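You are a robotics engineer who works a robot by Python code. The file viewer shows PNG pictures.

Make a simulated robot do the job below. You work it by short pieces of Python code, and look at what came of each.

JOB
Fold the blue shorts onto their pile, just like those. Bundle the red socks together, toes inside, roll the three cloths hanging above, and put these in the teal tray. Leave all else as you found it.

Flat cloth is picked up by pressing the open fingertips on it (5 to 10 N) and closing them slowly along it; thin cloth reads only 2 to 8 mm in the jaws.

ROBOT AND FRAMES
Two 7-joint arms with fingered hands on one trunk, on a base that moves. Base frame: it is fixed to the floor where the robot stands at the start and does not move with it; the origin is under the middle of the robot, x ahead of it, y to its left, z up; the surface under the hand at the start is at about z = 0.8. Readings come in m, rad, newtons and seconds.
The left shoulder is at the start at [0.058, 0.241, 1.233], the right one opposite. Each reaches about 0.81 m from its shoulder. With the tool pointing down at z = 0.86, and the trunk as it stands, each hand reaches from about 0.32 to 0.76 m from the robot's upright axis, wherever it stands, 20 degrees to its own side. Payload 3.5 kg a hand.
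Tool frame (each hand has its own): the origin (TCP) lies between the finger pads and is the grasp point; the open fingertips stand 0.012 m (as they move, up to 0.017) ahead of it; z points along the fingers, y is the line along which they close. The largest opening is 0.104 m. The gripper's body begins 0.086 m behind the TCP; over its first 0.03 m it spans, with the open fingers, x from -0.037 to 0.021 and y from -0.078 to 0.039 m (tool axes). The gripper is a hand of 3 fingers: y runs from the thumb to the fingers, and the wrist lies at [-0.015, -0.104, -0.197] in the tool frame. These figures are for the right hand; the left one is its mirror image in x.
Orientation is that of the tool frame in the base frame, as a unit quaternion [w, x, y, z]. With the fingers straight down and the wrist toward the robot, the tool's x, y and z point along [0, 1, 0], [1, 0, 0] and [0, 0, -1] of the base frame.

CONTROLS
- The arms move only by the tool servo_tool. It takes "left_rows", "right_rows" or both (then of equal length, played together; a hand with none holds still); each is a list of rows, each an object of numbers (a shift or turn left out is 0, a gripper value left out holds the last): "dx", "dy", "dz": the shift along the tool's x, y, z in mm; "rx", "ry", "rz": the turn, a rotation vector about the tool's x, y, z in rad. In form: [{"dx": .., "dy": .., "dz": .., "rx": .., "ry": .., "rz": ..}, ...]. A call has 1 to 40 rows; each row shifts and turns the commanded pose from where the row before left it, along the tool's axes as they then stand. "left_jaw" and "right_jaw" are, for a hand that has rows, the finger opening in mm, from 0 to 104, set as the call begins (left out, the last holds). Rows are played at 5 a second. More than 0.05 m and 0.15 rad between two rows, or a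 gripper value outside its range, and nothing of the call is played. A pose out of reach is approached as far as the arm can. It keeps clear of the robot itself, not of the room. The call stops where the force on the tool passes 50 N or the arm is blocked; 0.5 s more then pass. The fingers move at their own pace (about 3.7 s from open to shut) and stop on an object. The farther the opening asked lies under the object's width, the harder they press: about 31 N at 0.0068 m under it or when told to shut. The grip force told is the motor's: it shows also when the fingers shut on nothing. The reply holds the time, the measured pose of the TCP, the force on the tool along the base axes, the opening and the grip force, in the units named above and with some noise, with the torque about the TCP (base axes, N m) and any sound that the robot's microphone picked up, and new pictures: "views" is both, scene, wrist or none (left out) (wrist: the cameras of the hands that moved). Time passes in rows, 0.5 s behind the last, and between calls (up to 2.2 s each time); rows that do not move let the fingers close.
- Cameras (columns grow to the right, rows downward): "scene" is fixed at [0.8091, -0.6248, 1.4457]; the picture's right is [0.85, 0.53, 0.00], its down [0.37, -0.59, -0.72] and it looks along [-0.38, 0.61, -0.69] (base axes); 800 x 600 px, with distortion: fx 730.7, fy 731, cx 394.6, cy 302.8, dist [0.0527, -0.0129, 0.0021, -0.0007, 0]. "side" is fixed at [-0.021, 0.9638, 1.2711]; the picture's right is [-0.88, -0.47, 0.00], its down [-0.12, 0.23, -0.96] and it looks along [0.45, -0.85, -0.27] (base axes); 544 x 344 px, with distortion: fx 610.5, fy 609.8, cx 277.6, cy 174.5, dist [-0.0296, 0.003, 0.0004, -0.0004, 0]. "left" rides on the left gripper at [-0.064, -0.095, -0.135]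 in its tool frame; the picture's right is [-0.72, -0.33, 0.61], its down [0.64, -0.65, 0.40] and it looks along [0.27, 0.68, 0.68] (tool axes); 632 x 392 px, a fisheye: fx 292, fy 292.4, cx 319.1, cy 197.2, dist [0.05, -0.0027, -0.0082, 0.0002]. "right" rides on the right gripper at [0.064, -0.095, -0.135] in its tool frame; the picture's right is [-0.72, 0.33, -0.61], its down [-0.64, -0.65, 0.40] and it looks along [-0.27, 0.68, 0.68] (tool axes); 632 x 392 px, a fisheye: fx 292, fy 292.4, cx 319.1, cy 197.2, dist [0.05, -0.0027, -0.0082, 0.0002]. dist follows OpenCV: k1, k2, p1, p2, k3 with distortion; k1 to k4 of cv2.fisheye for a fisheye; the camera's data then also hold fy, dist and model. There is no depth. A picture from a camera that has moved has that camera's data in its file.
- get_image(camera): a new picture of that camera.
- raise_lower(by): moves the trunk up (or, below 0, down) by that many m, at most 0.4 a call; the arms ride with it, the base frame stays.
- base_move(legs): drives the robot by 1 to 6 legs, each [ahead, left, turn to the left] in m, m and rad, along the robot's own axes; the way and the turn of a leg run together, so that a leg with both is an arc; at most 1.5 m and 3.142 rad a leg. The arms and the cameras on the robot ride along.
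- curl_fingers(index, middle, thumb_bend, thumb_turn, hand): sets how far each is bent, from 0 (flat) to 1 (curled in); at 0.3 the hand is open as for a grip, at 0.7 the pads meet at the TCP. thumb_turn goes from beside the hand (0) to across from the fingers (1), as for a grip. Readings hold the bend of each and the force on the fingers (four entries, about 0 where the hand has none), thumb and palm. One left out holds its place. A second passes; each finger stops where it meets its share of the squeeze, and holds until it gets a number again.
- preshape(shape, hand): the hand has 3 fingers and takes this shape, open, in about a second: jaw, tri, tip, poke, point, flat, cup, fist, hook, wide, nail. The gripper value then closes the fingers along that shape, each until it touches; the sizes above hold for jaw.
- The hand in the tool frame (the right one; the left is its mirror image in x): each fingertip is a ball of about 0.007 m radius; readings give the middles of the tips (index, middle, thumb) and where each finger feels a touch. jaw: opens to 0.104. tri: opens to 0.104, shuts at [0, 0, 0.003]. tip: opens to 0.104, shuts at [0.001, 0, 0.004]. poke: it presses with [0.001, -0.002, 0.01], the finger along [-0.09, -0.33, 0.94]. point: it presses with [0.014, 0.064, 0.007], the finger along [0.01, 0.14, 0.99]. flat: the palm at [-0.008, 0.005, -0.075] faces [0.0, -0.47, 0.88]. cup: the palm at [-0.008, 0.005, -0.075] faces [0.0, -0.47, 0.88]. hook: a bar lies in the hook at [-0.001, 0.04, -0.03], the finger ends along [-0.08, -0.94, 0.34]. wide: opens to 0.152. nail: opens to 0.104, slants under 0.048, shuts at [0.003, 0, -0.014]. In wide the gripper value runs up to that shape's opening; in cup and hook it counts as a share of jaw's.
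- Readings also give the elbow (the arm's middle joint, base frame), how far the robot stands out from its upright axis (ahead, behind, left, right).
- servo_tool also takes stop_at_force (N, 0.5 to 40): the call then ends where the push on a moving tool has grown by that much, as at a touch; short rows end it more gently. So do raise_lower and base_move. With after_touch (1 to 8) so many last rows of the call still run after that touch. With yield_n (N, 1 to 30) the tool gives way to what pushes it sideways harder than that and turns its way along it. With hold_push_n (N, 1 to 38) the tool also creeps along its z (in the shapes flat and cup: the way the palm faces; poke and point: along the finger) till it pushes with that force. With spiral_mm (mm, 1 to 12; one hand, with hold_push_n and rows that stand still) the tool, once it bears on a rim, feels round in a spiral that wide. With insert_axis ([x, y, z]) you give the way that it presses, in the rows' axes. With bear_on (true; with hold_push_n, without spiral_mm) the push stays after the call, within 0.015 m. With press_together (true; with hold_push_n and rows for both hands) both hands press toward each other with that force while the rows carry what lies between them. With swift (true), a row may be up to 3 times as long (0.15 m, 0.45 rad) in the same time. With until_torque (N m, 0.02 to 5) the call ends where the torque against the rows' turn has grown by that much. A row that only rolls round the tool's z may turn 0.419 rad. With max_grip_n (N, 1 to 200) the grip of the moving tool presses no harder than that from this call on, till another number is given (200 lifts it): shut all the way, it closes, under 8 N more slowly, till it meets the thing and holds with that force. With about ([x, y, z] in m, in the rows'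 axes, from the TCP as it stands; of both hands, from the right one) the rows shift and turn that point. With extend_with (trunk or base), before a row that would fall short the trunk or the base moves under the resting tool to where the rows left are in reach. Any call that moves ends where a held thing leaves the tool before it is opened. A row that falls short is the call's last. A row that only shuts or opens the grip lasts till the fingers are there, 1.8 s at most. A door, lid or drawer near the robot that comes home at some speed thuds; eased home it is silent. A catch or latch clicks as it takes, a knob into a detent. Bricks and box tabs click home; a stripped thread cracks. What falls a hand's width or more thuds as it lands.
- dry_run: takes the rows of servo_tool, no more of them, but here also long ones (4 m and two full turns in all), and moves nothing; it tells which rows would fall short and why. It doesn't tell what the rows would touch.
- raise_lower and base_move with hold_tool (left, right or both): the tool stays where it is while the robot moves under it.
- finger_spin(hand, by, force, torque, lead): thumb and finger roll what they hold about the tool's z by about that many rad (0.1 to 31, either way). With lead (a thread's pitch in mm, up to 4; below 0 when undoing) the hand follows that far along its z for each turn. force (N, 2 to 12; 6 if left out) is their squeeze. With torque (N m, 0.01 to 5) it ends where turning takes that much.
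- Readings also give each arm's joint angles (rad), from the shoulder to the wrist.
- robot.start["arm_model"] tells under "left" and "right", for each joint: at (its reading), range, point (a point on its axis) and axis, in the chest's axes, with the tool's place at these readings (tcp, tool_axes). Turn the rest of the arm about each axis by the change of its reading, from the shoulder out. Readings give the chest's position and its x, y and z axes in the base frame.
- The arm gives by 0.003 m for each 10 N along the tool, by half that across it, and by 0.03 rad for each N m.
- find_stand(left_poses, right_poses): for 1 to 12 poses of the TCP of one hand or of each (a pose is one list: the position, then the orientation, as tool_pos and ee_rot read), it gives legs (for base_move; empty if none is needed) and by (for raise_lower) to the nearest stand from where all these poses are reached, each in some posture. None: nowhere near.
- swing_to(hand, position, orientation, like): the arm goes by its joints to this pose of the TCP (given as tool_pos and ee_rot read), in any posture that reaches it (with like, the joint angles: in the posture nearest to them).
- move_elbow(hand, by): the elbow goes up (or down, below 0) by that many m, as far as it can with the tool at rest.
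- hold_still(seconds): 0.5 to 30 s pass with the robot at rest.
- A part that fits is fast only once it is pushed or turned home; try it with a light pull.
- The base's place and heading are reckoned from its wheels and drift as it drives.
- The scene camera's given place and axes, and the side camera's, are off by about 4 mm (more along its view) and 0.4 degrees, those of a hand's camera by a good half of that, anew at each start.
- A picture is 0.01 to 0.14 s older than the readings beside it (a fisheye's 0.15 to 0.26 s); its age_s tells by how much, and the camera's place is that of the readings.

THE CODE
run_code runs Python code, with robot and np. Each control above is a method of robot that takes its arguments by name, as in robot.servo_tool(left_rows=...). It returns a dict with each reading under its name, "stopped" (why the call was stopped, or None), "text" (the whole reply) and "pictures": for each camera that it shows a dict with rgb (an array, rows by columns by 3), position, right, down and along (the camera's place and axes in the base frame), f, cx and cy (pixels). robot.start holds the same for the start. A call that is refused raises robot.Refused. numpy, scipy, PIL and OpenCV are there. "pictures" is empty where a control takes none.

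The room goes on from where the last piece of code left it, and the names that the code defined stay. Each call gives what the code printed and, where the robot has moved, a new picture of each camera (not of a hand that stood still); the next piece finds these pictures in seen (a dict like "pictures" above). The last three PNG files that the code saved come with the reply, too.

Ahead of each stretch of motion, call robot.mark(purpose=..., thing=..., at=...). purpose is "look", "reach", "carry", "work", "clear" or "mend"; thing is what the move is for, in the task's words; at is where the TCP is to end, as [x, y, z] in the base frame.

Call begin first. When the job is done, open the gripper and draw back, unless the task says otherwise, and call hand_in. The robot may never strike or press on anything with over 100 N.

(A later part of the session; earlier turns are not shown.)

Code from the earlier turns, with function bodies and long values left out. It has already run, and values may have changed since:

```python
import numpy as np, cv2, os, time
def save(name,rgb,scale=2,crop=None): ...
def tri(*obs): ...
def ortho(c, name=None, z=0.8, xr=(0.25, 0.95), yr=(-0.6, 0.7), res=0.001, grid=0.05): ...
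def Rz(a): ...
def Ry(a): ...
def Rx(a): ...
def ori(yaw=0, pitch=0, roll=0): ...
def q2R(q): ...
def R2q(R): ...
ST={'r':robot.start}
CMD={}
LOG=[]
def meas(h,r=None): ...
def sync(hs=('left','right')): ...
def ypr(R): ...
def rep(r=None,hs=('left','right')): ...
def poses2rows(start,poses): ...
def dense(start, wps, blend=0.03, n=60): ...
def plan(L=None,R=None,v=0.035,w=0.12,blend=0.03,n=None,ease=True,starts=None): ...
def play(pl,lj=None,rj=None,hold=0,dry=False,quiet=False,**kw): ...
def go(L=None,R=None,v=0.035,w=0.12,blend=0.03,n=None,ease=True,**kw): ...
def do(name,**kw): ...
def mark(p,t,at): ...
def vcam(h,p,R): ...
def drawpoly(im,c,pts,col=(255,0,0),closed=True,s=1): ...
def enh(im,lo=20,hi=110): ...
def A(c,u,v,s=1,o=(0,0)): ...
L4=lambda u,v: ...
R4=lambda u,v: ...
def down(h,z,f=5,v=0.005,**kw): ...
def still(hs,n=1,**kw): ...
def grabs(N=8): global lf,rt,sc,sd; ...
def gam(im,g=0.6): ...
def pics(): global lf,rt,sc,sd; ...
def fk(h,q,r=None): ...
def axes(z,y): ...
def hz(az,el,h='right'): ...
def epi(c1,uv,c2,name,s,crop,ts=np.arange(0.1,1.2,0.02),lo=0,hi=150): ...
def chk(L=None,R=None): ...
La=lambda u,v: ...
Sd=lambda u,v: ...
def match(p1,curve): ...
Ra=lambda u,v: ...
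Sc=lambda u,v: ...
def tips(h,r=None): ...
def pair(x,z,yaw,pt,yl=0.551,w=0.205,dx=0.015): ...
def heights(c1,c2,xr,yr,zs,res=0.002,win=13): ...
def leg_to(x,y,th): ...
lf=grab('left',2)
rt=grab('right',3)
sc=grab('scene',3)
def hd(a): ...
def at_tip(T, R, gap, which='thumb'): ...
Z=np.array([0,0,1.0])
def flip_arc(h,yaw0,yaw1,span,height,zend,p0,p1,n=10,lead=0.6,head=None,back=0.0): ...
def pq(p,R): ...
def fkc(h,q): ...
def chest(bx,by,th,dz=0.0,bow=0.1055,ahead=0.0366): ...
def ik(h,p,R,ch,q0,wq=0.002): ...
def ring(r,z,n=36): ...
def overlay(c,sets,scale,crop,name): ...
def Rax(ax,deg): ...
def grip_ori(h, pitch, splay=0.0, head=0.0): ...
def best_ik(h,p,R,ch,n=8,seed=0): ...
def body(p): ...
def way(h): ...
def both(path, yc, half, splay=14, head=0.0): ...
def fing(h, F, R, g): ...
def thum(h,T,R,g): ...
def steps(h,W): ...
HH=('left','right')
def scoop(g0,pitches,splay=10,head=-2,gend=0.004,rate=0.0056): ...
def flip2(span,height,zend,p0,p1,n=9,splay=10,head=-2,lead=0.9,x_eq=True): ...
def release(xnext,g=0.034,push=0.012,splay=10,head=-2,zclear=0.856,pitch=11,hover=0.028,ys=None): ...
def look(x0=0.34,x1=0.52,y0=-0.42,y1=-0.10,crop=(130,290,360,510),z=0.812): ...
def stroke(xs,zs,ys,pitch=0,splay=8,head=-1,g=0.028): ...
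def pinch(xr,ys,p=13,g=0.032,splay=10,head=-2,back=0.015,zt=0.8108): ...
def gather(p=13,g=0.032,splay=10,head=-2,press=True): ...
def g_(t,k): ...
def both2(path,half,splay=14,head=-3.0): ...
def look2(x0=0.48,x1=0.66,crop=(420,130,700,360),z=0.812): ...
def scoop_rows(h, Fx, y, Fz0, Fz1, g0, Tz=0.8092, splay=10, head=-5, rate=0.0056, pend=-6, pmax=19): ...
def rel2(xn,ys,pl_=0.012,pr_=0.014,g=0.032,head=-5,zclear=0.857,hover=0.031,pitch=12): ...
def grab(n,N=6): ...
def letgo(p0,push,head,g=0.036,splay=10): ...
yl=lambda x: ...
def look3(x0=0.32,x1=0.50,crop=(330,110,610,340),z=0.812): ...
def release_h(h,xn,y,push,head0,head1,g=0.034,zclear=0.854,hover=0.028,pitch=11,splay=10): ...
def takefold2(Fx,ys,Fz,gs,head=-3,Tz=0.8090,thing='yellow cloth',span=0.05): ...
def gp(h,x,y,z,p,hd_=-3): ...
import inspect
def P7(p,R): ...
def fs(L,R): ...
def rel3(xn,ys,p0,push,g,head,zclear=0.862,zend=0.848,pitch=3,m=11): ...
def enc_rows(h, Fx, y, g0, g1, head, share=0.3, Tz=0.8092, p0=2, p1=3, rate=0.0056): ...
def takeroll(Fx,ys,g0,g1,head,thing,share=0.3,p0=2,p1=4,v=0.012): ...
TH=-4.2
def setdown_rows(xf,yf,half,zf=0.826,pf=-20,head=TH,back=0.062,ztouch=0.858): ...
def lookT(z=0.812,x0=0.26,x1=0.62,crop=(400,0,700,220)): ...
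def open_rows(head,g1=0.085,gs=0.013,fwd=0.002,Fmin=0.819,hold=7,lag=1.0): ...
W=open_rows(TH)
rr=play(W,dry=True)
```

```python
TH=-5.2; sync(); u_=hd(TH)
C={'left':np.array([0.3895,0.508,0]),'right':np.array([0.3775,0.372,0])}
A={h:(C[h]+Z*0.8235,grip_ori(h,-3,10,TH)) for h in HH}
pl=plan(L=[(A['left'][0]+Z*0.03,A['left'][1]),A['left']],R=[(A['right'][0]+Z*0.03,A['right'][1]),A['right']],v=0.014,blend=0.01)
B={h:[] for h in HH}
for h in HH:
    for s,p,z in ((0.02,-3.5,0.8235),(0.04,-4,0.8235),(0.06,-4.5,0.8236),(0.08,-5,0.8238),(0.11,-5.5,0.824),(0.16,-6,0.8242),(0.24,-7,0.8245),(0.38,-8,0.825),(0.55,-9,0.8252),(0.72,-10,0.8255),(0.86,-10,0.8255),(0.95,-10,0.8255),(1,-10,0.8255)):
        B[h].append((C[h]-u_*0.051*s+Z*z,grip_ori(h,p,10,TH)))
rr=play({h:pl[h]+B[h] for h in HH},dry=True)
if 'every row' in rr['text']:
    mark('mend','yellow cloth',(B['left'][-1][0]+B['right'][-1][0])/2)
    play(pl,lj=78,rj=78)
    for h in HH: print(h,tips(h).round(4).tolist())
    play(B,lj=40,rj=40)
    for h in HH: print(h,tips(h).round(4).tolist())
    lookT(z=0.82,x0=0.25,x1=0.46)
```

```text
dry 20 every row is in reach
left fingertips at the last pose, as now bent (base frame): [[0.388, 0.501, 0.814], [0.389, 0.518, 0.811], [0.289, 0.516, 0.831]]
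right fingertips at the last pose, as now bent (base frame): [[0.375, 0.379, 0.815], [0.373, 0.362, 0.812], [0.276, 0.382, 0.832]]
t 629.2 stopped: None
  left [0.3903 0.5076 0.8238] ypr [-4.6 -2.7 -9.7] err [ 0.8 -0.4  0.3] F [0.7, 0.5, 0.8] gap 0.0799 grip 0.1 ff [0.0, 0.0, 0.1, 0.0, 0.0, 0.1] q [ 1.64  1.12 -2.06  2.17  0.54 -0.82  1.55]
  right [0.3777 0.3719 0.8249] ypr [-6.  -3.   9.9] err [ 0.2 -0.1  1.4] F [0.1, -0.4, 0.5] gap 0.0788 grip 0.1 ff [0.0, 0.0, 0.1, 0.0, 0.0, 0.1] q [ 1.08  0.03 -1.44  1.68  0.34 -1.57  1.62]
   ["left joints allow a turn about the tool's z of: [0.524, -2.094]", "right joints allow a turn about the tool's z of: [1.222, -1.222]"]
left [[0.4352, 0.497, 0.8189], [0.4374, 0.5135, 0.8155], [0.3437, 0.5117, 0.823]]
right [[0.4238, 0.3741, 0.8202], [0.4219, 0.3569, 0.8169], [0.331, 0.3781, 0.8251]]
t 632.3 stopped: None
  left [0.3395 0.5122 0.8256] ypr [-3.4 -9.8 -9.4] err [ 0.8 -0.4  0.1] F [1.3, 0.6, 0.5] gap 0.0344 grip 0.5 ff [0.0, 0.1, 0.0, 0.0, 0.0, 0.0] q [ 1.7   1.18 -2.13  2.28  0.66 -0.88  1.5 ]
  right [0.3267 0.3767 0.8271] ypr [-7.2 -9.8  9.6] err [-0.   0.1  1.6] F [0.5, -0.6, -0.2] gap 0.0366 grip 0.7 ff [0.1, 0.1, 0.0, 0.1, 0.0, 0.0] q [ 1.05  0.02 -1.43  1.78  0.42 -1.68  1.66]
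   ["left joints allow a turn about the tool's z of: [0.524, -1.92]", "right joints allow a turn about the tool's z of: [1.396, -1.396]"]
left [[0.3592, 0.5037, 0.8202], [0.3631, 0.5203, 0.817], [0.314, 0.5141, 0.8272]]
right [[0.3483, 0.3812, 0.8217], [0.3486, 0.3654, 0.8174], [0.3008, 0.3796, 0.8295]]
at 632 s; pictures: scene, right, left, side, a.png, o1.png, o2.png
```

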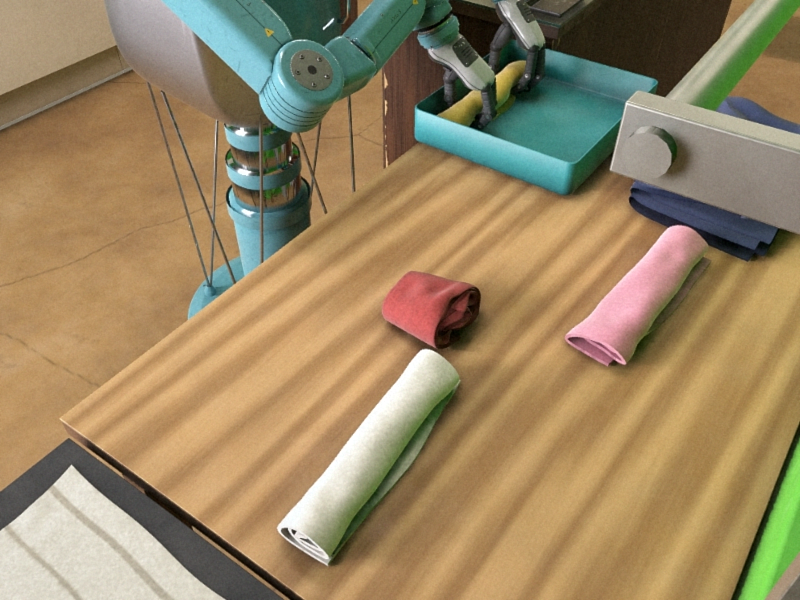

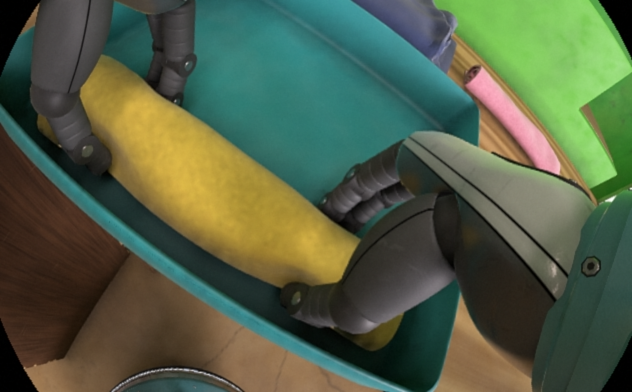

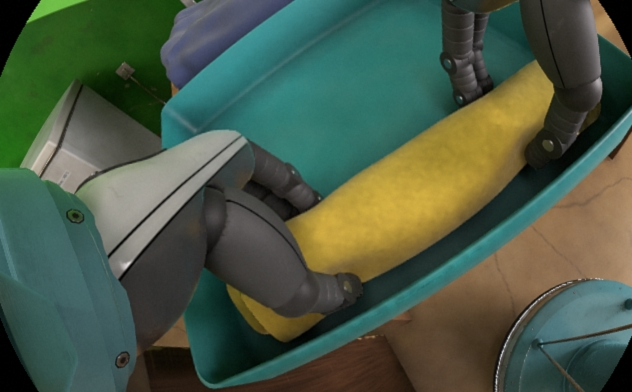

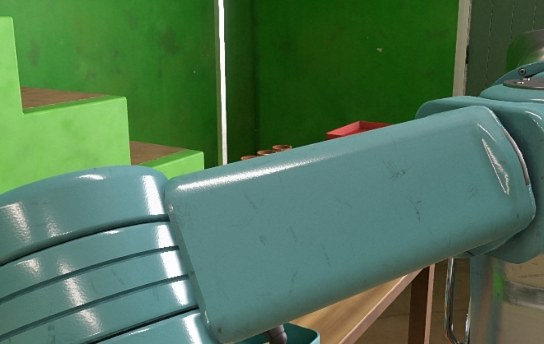

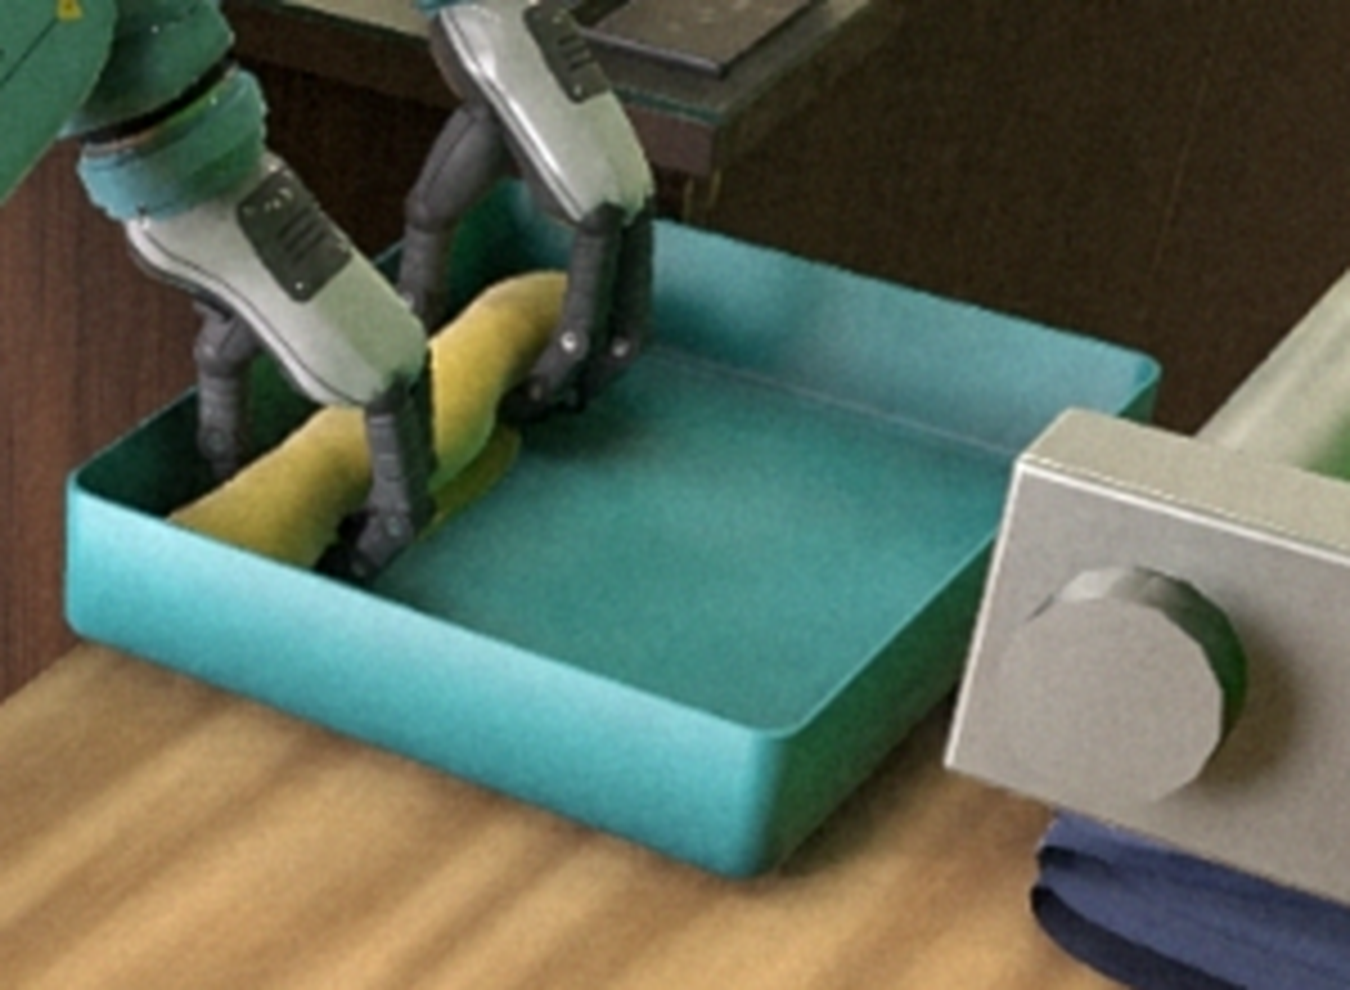

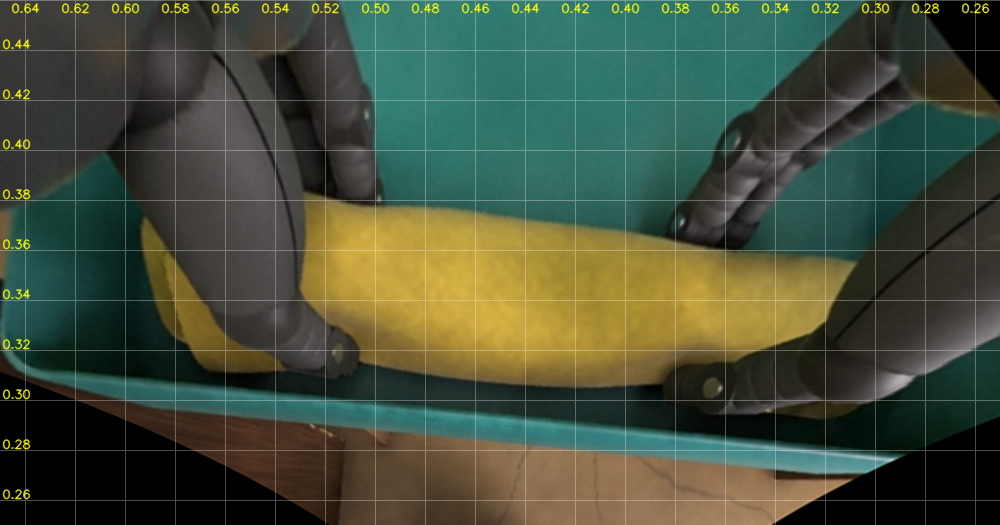

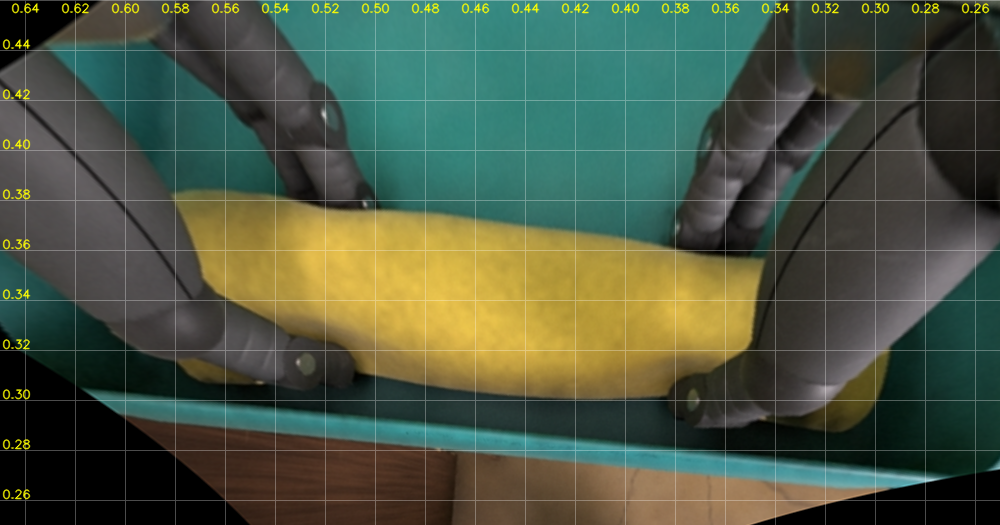

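```python
sync(); u_=hd(TH); W={h:[] for h in HH}
for h in HH:
    P=CMD[h][0].copy(); P[2]=0.826
    for dx,dz,p in ((0.004,0,-9),(0.0075,0,-8),(0.010,0,-7.3),(0.012,0,-6.8),(0.0135,0.0005,-6.5),(0.0145,0.002,-6.3),(0.016,0.007,-6),(0.018,0.016,-5.5),(0.021,0.030,-5),(0.026,0.046,-4),(0.033,0.060,-3),(0.040,0.069,-2)):
        W[h].append((P+u_*dx+Z*dz,grip_ori(h,p,10,TH)))
rr=play(W,dry=True)
if 'every row' in rr['text']:
    mark('clear','yellow cloth',(W['left'][-1][0]+W['right'][-1][0])/2)
    play(W,lj=62,rj=62)
    for h in HH: print(h,tips(h).round(4).tolist())
    lookT(z=0.82,x0=0.25,x1=0.46)
```

```text
dry 12 every row is in reach
left fingertips at the last pose, as now bent (base frame): [[0.4, 0.5, 0.891], [0.404, 0.517, 0.889], [0.355, 0.511, 0.892]]
right fingertips at the last pose, as now bent (base frame): [[0.389, 0.378, 0.891], [0.39, 0.362, 0.887], [0.341, 0.376, 0.893]]
t 635.0 stopped: None
  left [0.3797 0.5092 0.8946] ypr [ -5.1  -2.2 -10. ] err [ 0.4  0.6 -0.4] F [0.9, 0.3, -0.7] gap 0.0592 grip 0.0 ff [0.1, 0.0, 0.0, 0.0, 0.1, 0.0] q [ 1.84  1.23 -2.05  2.32  0.75 -0.91  1.42]
  right [0.3667 0.3732 0.8948] ypr [-5.4 -2.5 10.2] err [ 0.2  0.1 -0.2] F [-0.2, -0.1, -0.4] gap 0.0599 grip 0.0 ff [0.0, 0.0, 0.0, 0.1, 0.1, 0.1] q [ 1.17  0.02 -1.36  1.82  0.43 -1.74  1.61]
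   ["left joints allow a turn about the tool's z of: [0.524, -1.92]", "right joints allow a turn about the tool's z of: [1.571, -3.316]"]
left [[0.4173, 0.4989, 0.8903], [0.4187, 0.5158, 0.8873], [0.3425, 0.5127, 0.8936]]
right [[0.4045, 0.3775, 0.89], [0.403, 0.36, 0.8868], [0.328, 0.3763, 0.8931]]
at 635 s; pictures: scene, right, left, side, a.png, o1.png, o2.png
```

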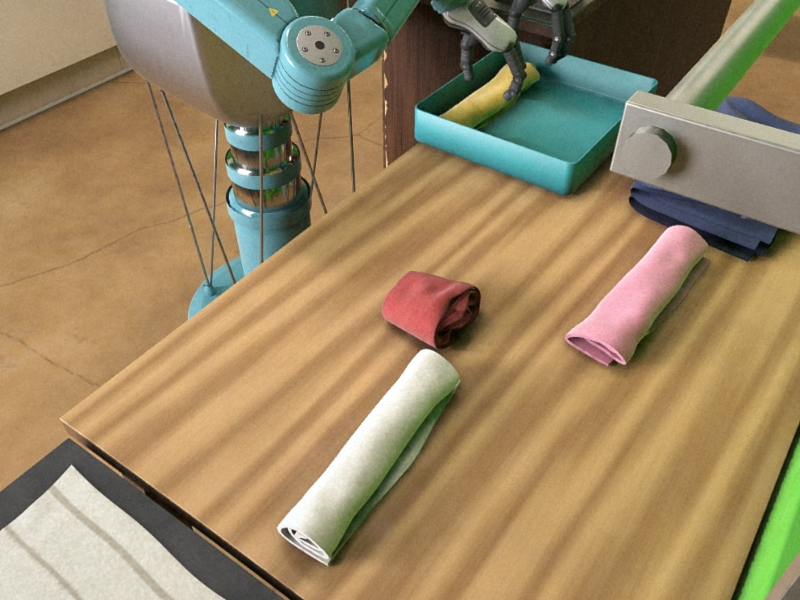

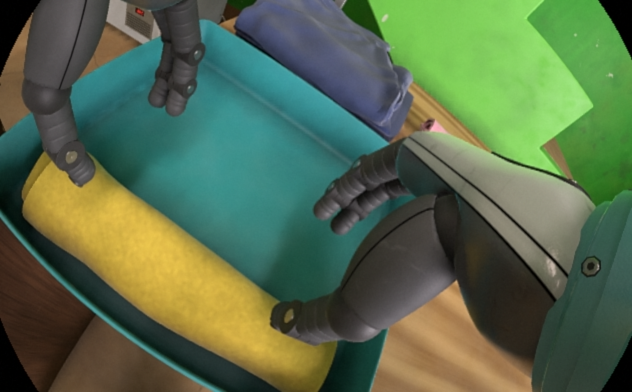

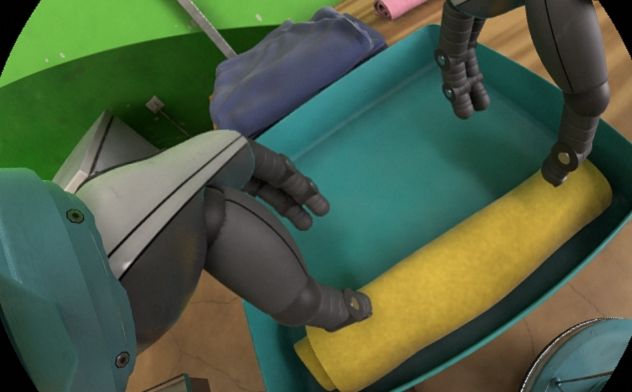

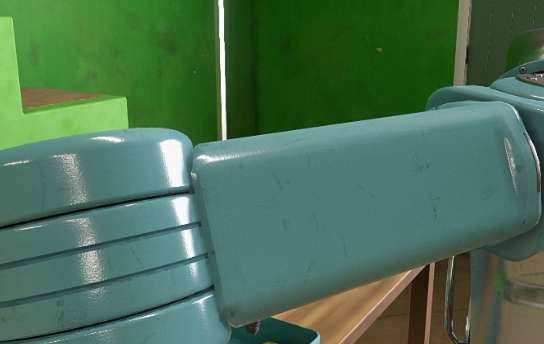

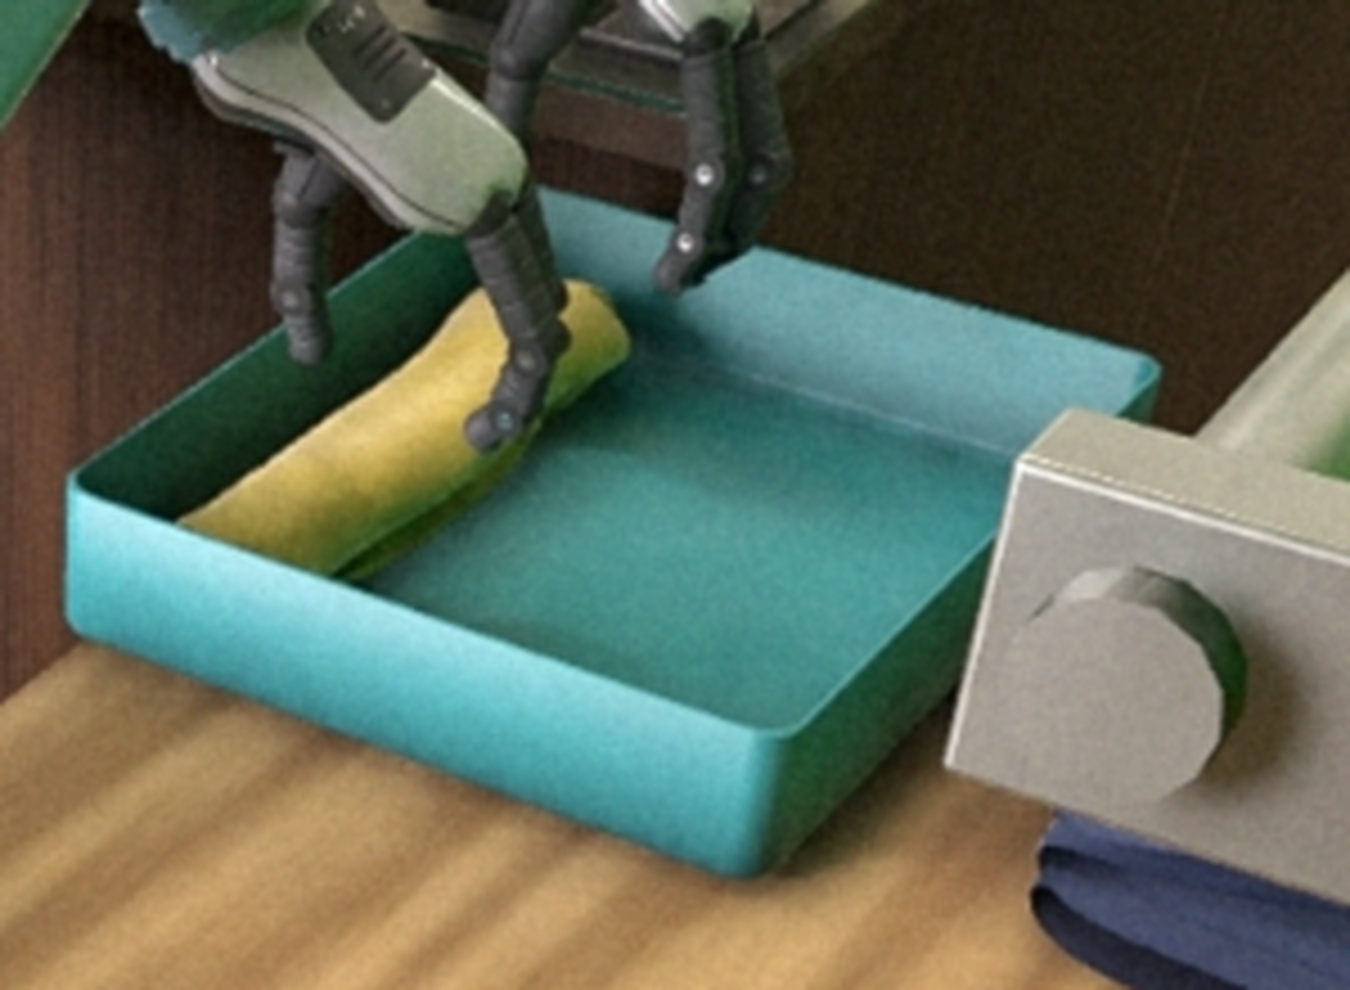

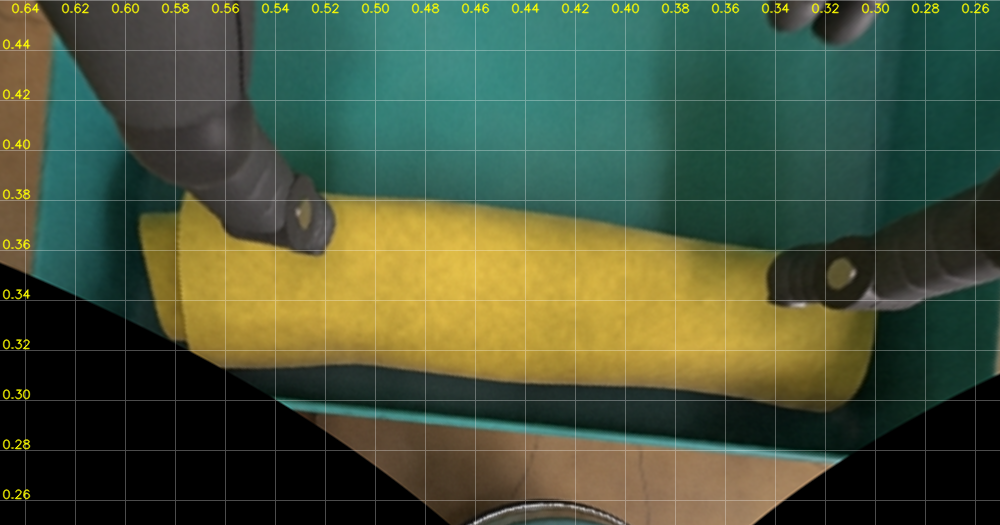

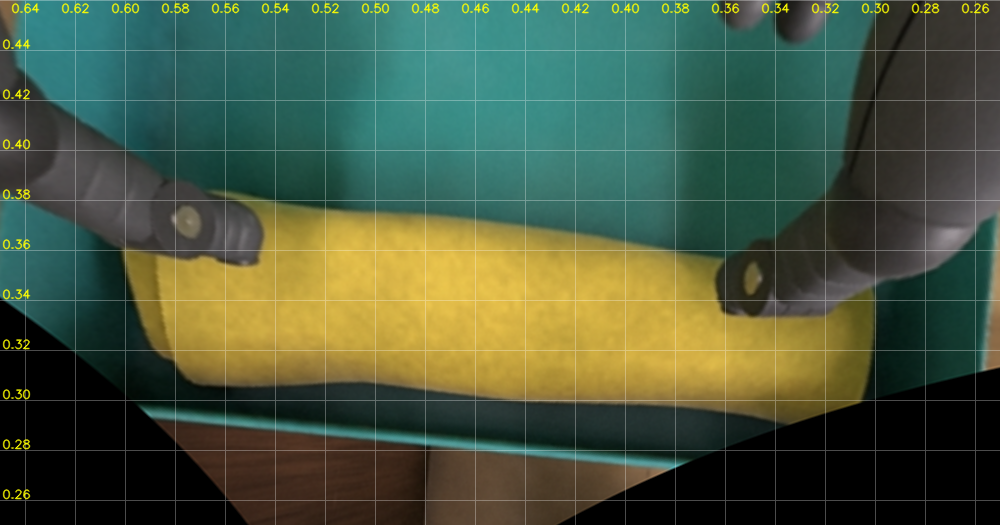

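```python
sync()
bx,by,bt=ST['r']['robot x, y, heading']; tgt=(0.07,0.14,-0.07)
def to_now(p,tgt):
    # where a point must be now so that it is at p once the base stands at tgt
    bx,by,bt=ST['r']['robot x, y, heading']; d=Rax('z',np.degrees(bt-tgt[2]))@(np.array(p,float)-np.array([tgt[0],tgt[1],0]))
    return d+np.array([bx,by,0]), np.degrees(bt-tgt[2])
q,dh=to_now([0.708,0.115,0.888],tgt); print(q,dh)
wp=both2([(q[0],q[1],q[2],3)],0.068,splay=10,head=-9+dh)
pl=plan(L=wp['left'],R=wp['right'],v=0.035)
wp2=both2([(q[0]+0.005,q[1],0.814,2)],0.068,splay=10,head=-9+dh)
rr=play({h:pl[h]+wp2[h] for h in HH},dry=True)
if 'every row' in rr['text']:
    mark('reach','pink cloth',[0.71,0.115,0.814])
    play(pl,lj=88,rj=88)
    lg=leg_to(*tgt); print(lg)
    r=do('base_move',legs=[lg]); sync(); rep(); print(r['robot x, y, heading'])
    look(0.60,0.84,-0.04,0.29,(520,190,760,400),0.812)
```

```text
[0.5704 0.2834 0.888 ] 1.0886198107485647
dry 10 every row is in reach
left fingertips at the last pose, as now bent (base frame): [[0.622, 0.339, 0.813], [0.624, 0.356, 0.81], [0.548, 0.355, 0.811]]
right fingertips at the last pose, as now bent (base frame): [[0.605, 0.217, 0.813], [0.603, 0.201, 0.81], [0.528, 0.222, 0.81]]
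t 637.3 stopped: None
  left [0.5796 0.3509 0.8891] ypr [ -8.4   3.1 -10.1] err [-0.1  0.1  1.1] F [0.8, 0.7, 0.1] gap 0.0877 grip 0.0 ff [0.0, 0.1, 0.0, 0.1, 0.1, 0.0] q [ 1.74  0.44 -1.95  1.4   1.   -0.71  1.31]
  right [0.5612 0.2156 0.8889] ypr [-7.3  3.  10. ] err [ 0.2 -0.5  0.9] F [0.0, -0.1, 0.8] gap 0.0866 grip 0.0 ff [0.0, 0.1, 0.1, 0.0, 0.0, 0.1] q [ 1.27  0.31 -1.23  1.41  0.55 -1.23  1.21]
   ["left joints allow a turn about the tool's z of: [0.349, -1.396]", "right joints allow a turn about the tool's z of: [1.222, -1.571]"]
[0.14730598125666924, -0.14776612438059905, -0.01900000000000001]
t 639.2 stopped: None
  left [0.7172 0.1805 0.8892] ypr [ -9.8   3.2 -10.1] err [0. 0. 0.] F [0.8, 0.5, -0.4] gap 0.0877 grip 0.1 ff [0.0, 0.0, 0.1, 0.1, 0.1, 0.1] q [ 1.74  0.44 -1.95  1.4   1.   -0.71  1.32]
  right [0.6951 0.0456 0.8882] ypr [-8.7  3.2 10. ] err [0. 0. 0.] F [-0.1, -0.5, 0.0] gap 0.0866 grip 0.0 ff [0.2, 0.1, 0.1, 0.0, 0.0, 0.0] q [ 1.27  0.31 -1.23  1.41  0.55 -1.23  1.21]
[0.0675, 0.1357, -0.077]
at 639 s; pictures: scene, right, left, side, a.png, o1.png, o2.png
```

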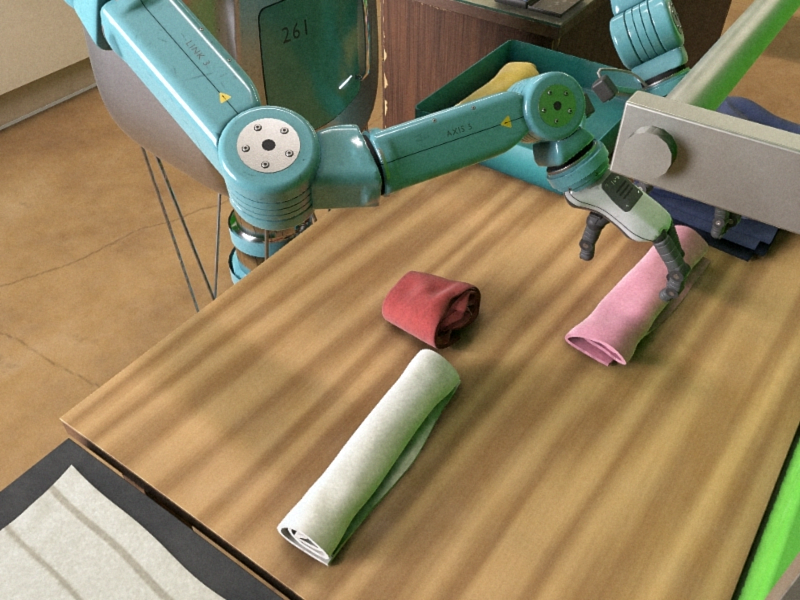

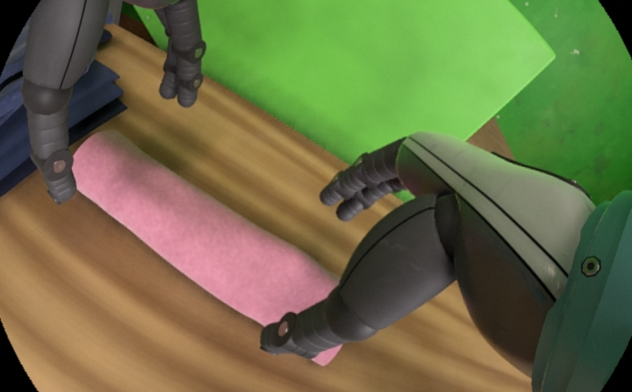

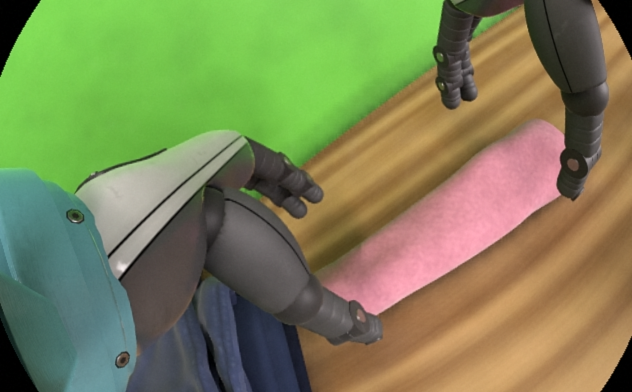

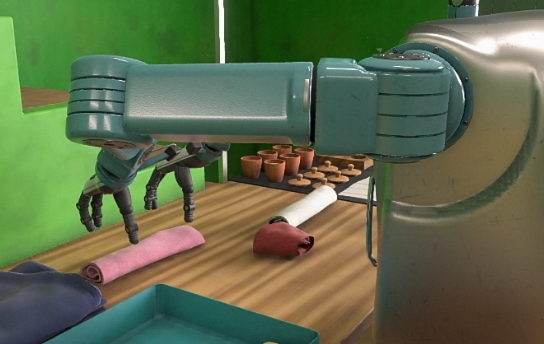

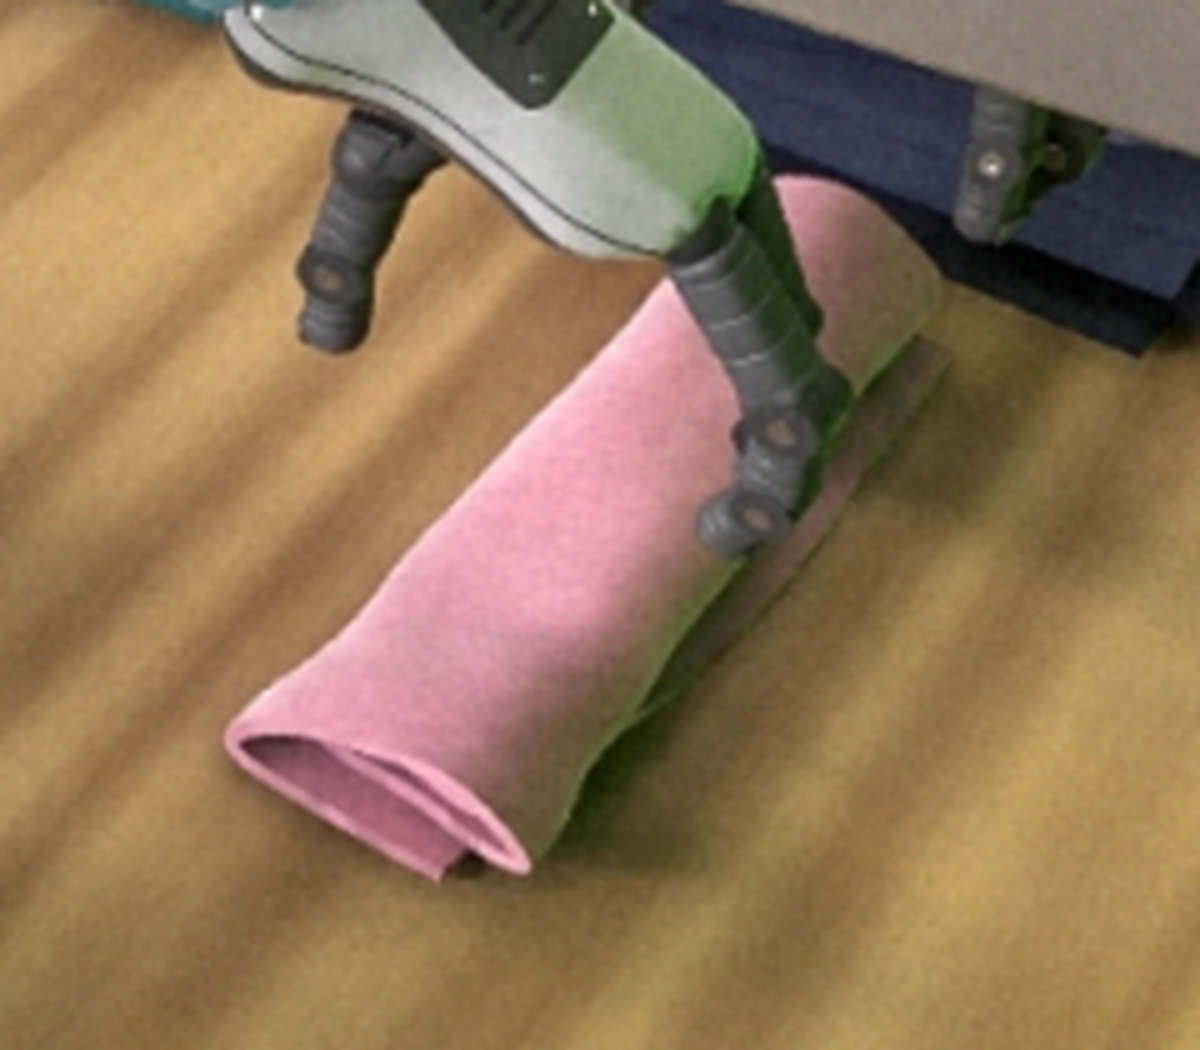

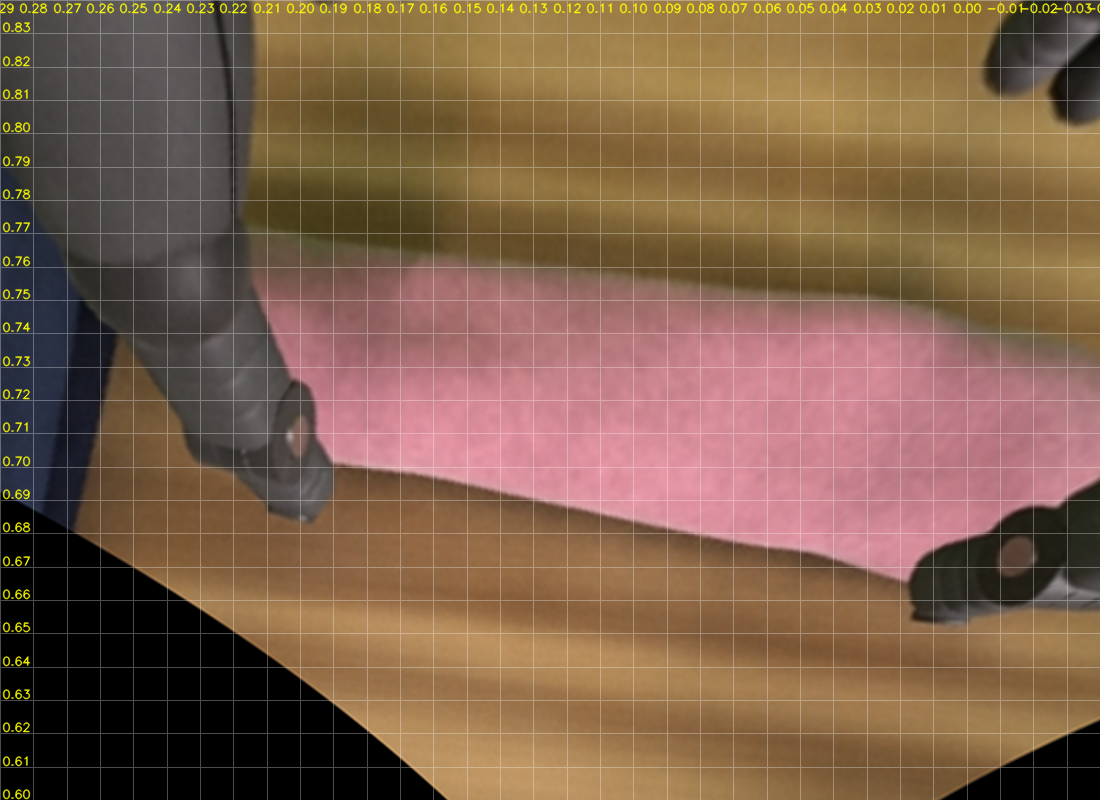

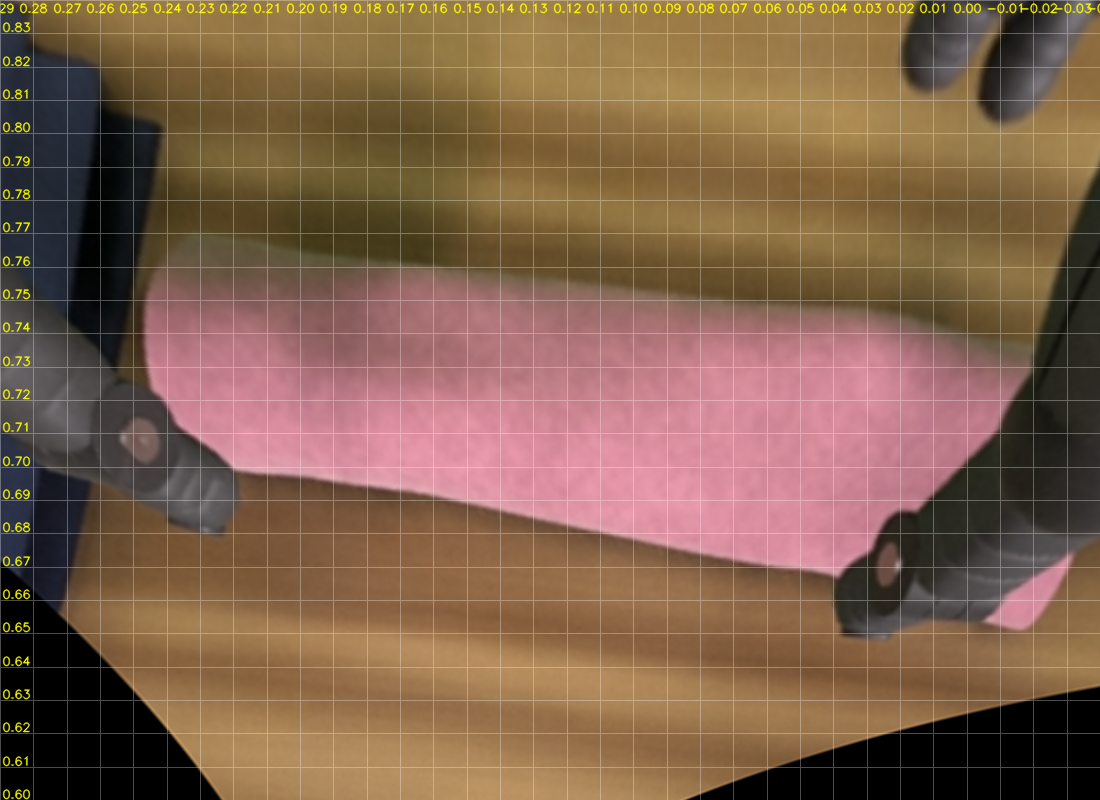

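```python
takeroll({'left':0.772,'right':0.755},{'left':0.161,'right':0.026},0.084,0.016,-8.5,'pink cloth',share=0.3,v=0.015)
sync()
c=(CMD['left'][0]+CMD['right'][0])/2; half=np.linalg.norm(CMD['left'][0]-CMD['right'][0])/2; print(c,half)
look(0.62,0.84,-0.04,0.29,(520,190,760,400),0.812)
```

```text
dry 20 every row is in reach
left fingertips at the last pose, as now bent (base frame): [[0.786, 0.153, 0.814], [0.789, 0.169, 0.811], [0.685, 0.174, 0.807]]
right fingertips at the last pose, as now bent (base frame): [[0.771, 0.031, 0.814], [0.769, 0.014, 0.811], [0.668, 0.04, 0.807]]
t 641.4 stopped: None
  left [0.7236 0.168  0.8144] ypr [ -8.8   2.3 -10.2] err [ 0.1 -0.8  0.5] F [-0.1, 0.8, 0.0] gap 0.0836 grip 0.0 ff [0.1, 0.1, 0.1, 0.0, 0.1, 0.0] q [ 1.58  0.32 -1.98  1.19  0.93 -0.61  1.35]
  right [0.7062 0.0326 0.8141] ypr [-7.9  2.   9.7] err [-0.1 -0.1  0.2] F [-0.3, -0.2, 0.6] gap 0.0858 grip 0.0 ff [0.0, 0.0, 0.0, 0.1, 0.0, 0.0] q [ 1.18  0.27 -1.25  1.21  0.51 -1.03  1.15]
   ["left joints allow a turn about the tool's z of: [0.349, -1.222]", "right joints allow a turn about the tool's z of: [1.047, -0.698]"]
left [[0.7718, 0.1543, 0.8131], [0.7738, 0.1714, 0.81], [0.6745, 0.1743, 0.8089]]
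right [[0.7557, 0.0322, 0.8127], [0.7526, 0.0155, 0.8105], [0.6568, 0.0404, 0.8096]]
t 644.5 stopped: None
  left [0.7369 0.1659 0.814 ] ypr [ -9.2   4.  -10.2] err [ 0.1 -0.9  0.7] F [-0.3, 0.2, 2.9] gap 0.0141 grip 0.6 ff [0.0, 0.1, 0.0, 0.0, 1.3, 0.0] q [ 1.57  0.3  -1.96  1.13  0.91 -0.58  1.34]
  right [0.7189 0.0319 0.8145] ypr [-7.7  3.7  9.9] err [-0.8  1.1  1.2] F [-0.8, 0.4, 1.8] gap 0.0137 grip 0.9 ff [0.0, 0.0, 0.0, 0.1, 0.1, 0.0] q [ 1.18  0.25 -1.24  1.16  0.48 -0.98  1.14]
   ["left joints allow a turn about the tool's z of: [0.175, -1.047]", "right joints allow a turn about the tool's z of: [1.047, -0.698]"]
left [[0.7475, 0.1576, 0.8132], [0.7495, 0.1743, 0.8085], [0.7181, 0.1681, 0.8089]] 0.0305
right [[0.7286, 0.0367, 0.8124], [0.7272, 0.0207, 0.81], [0.6998, 0.0363, 0.8106]] 0.0291
[0.7279 0.0989 0.8142] 0.06760223738900954
at 644 s; pictures: scene, right, left, side, a.png, o1.png, o2.png
```

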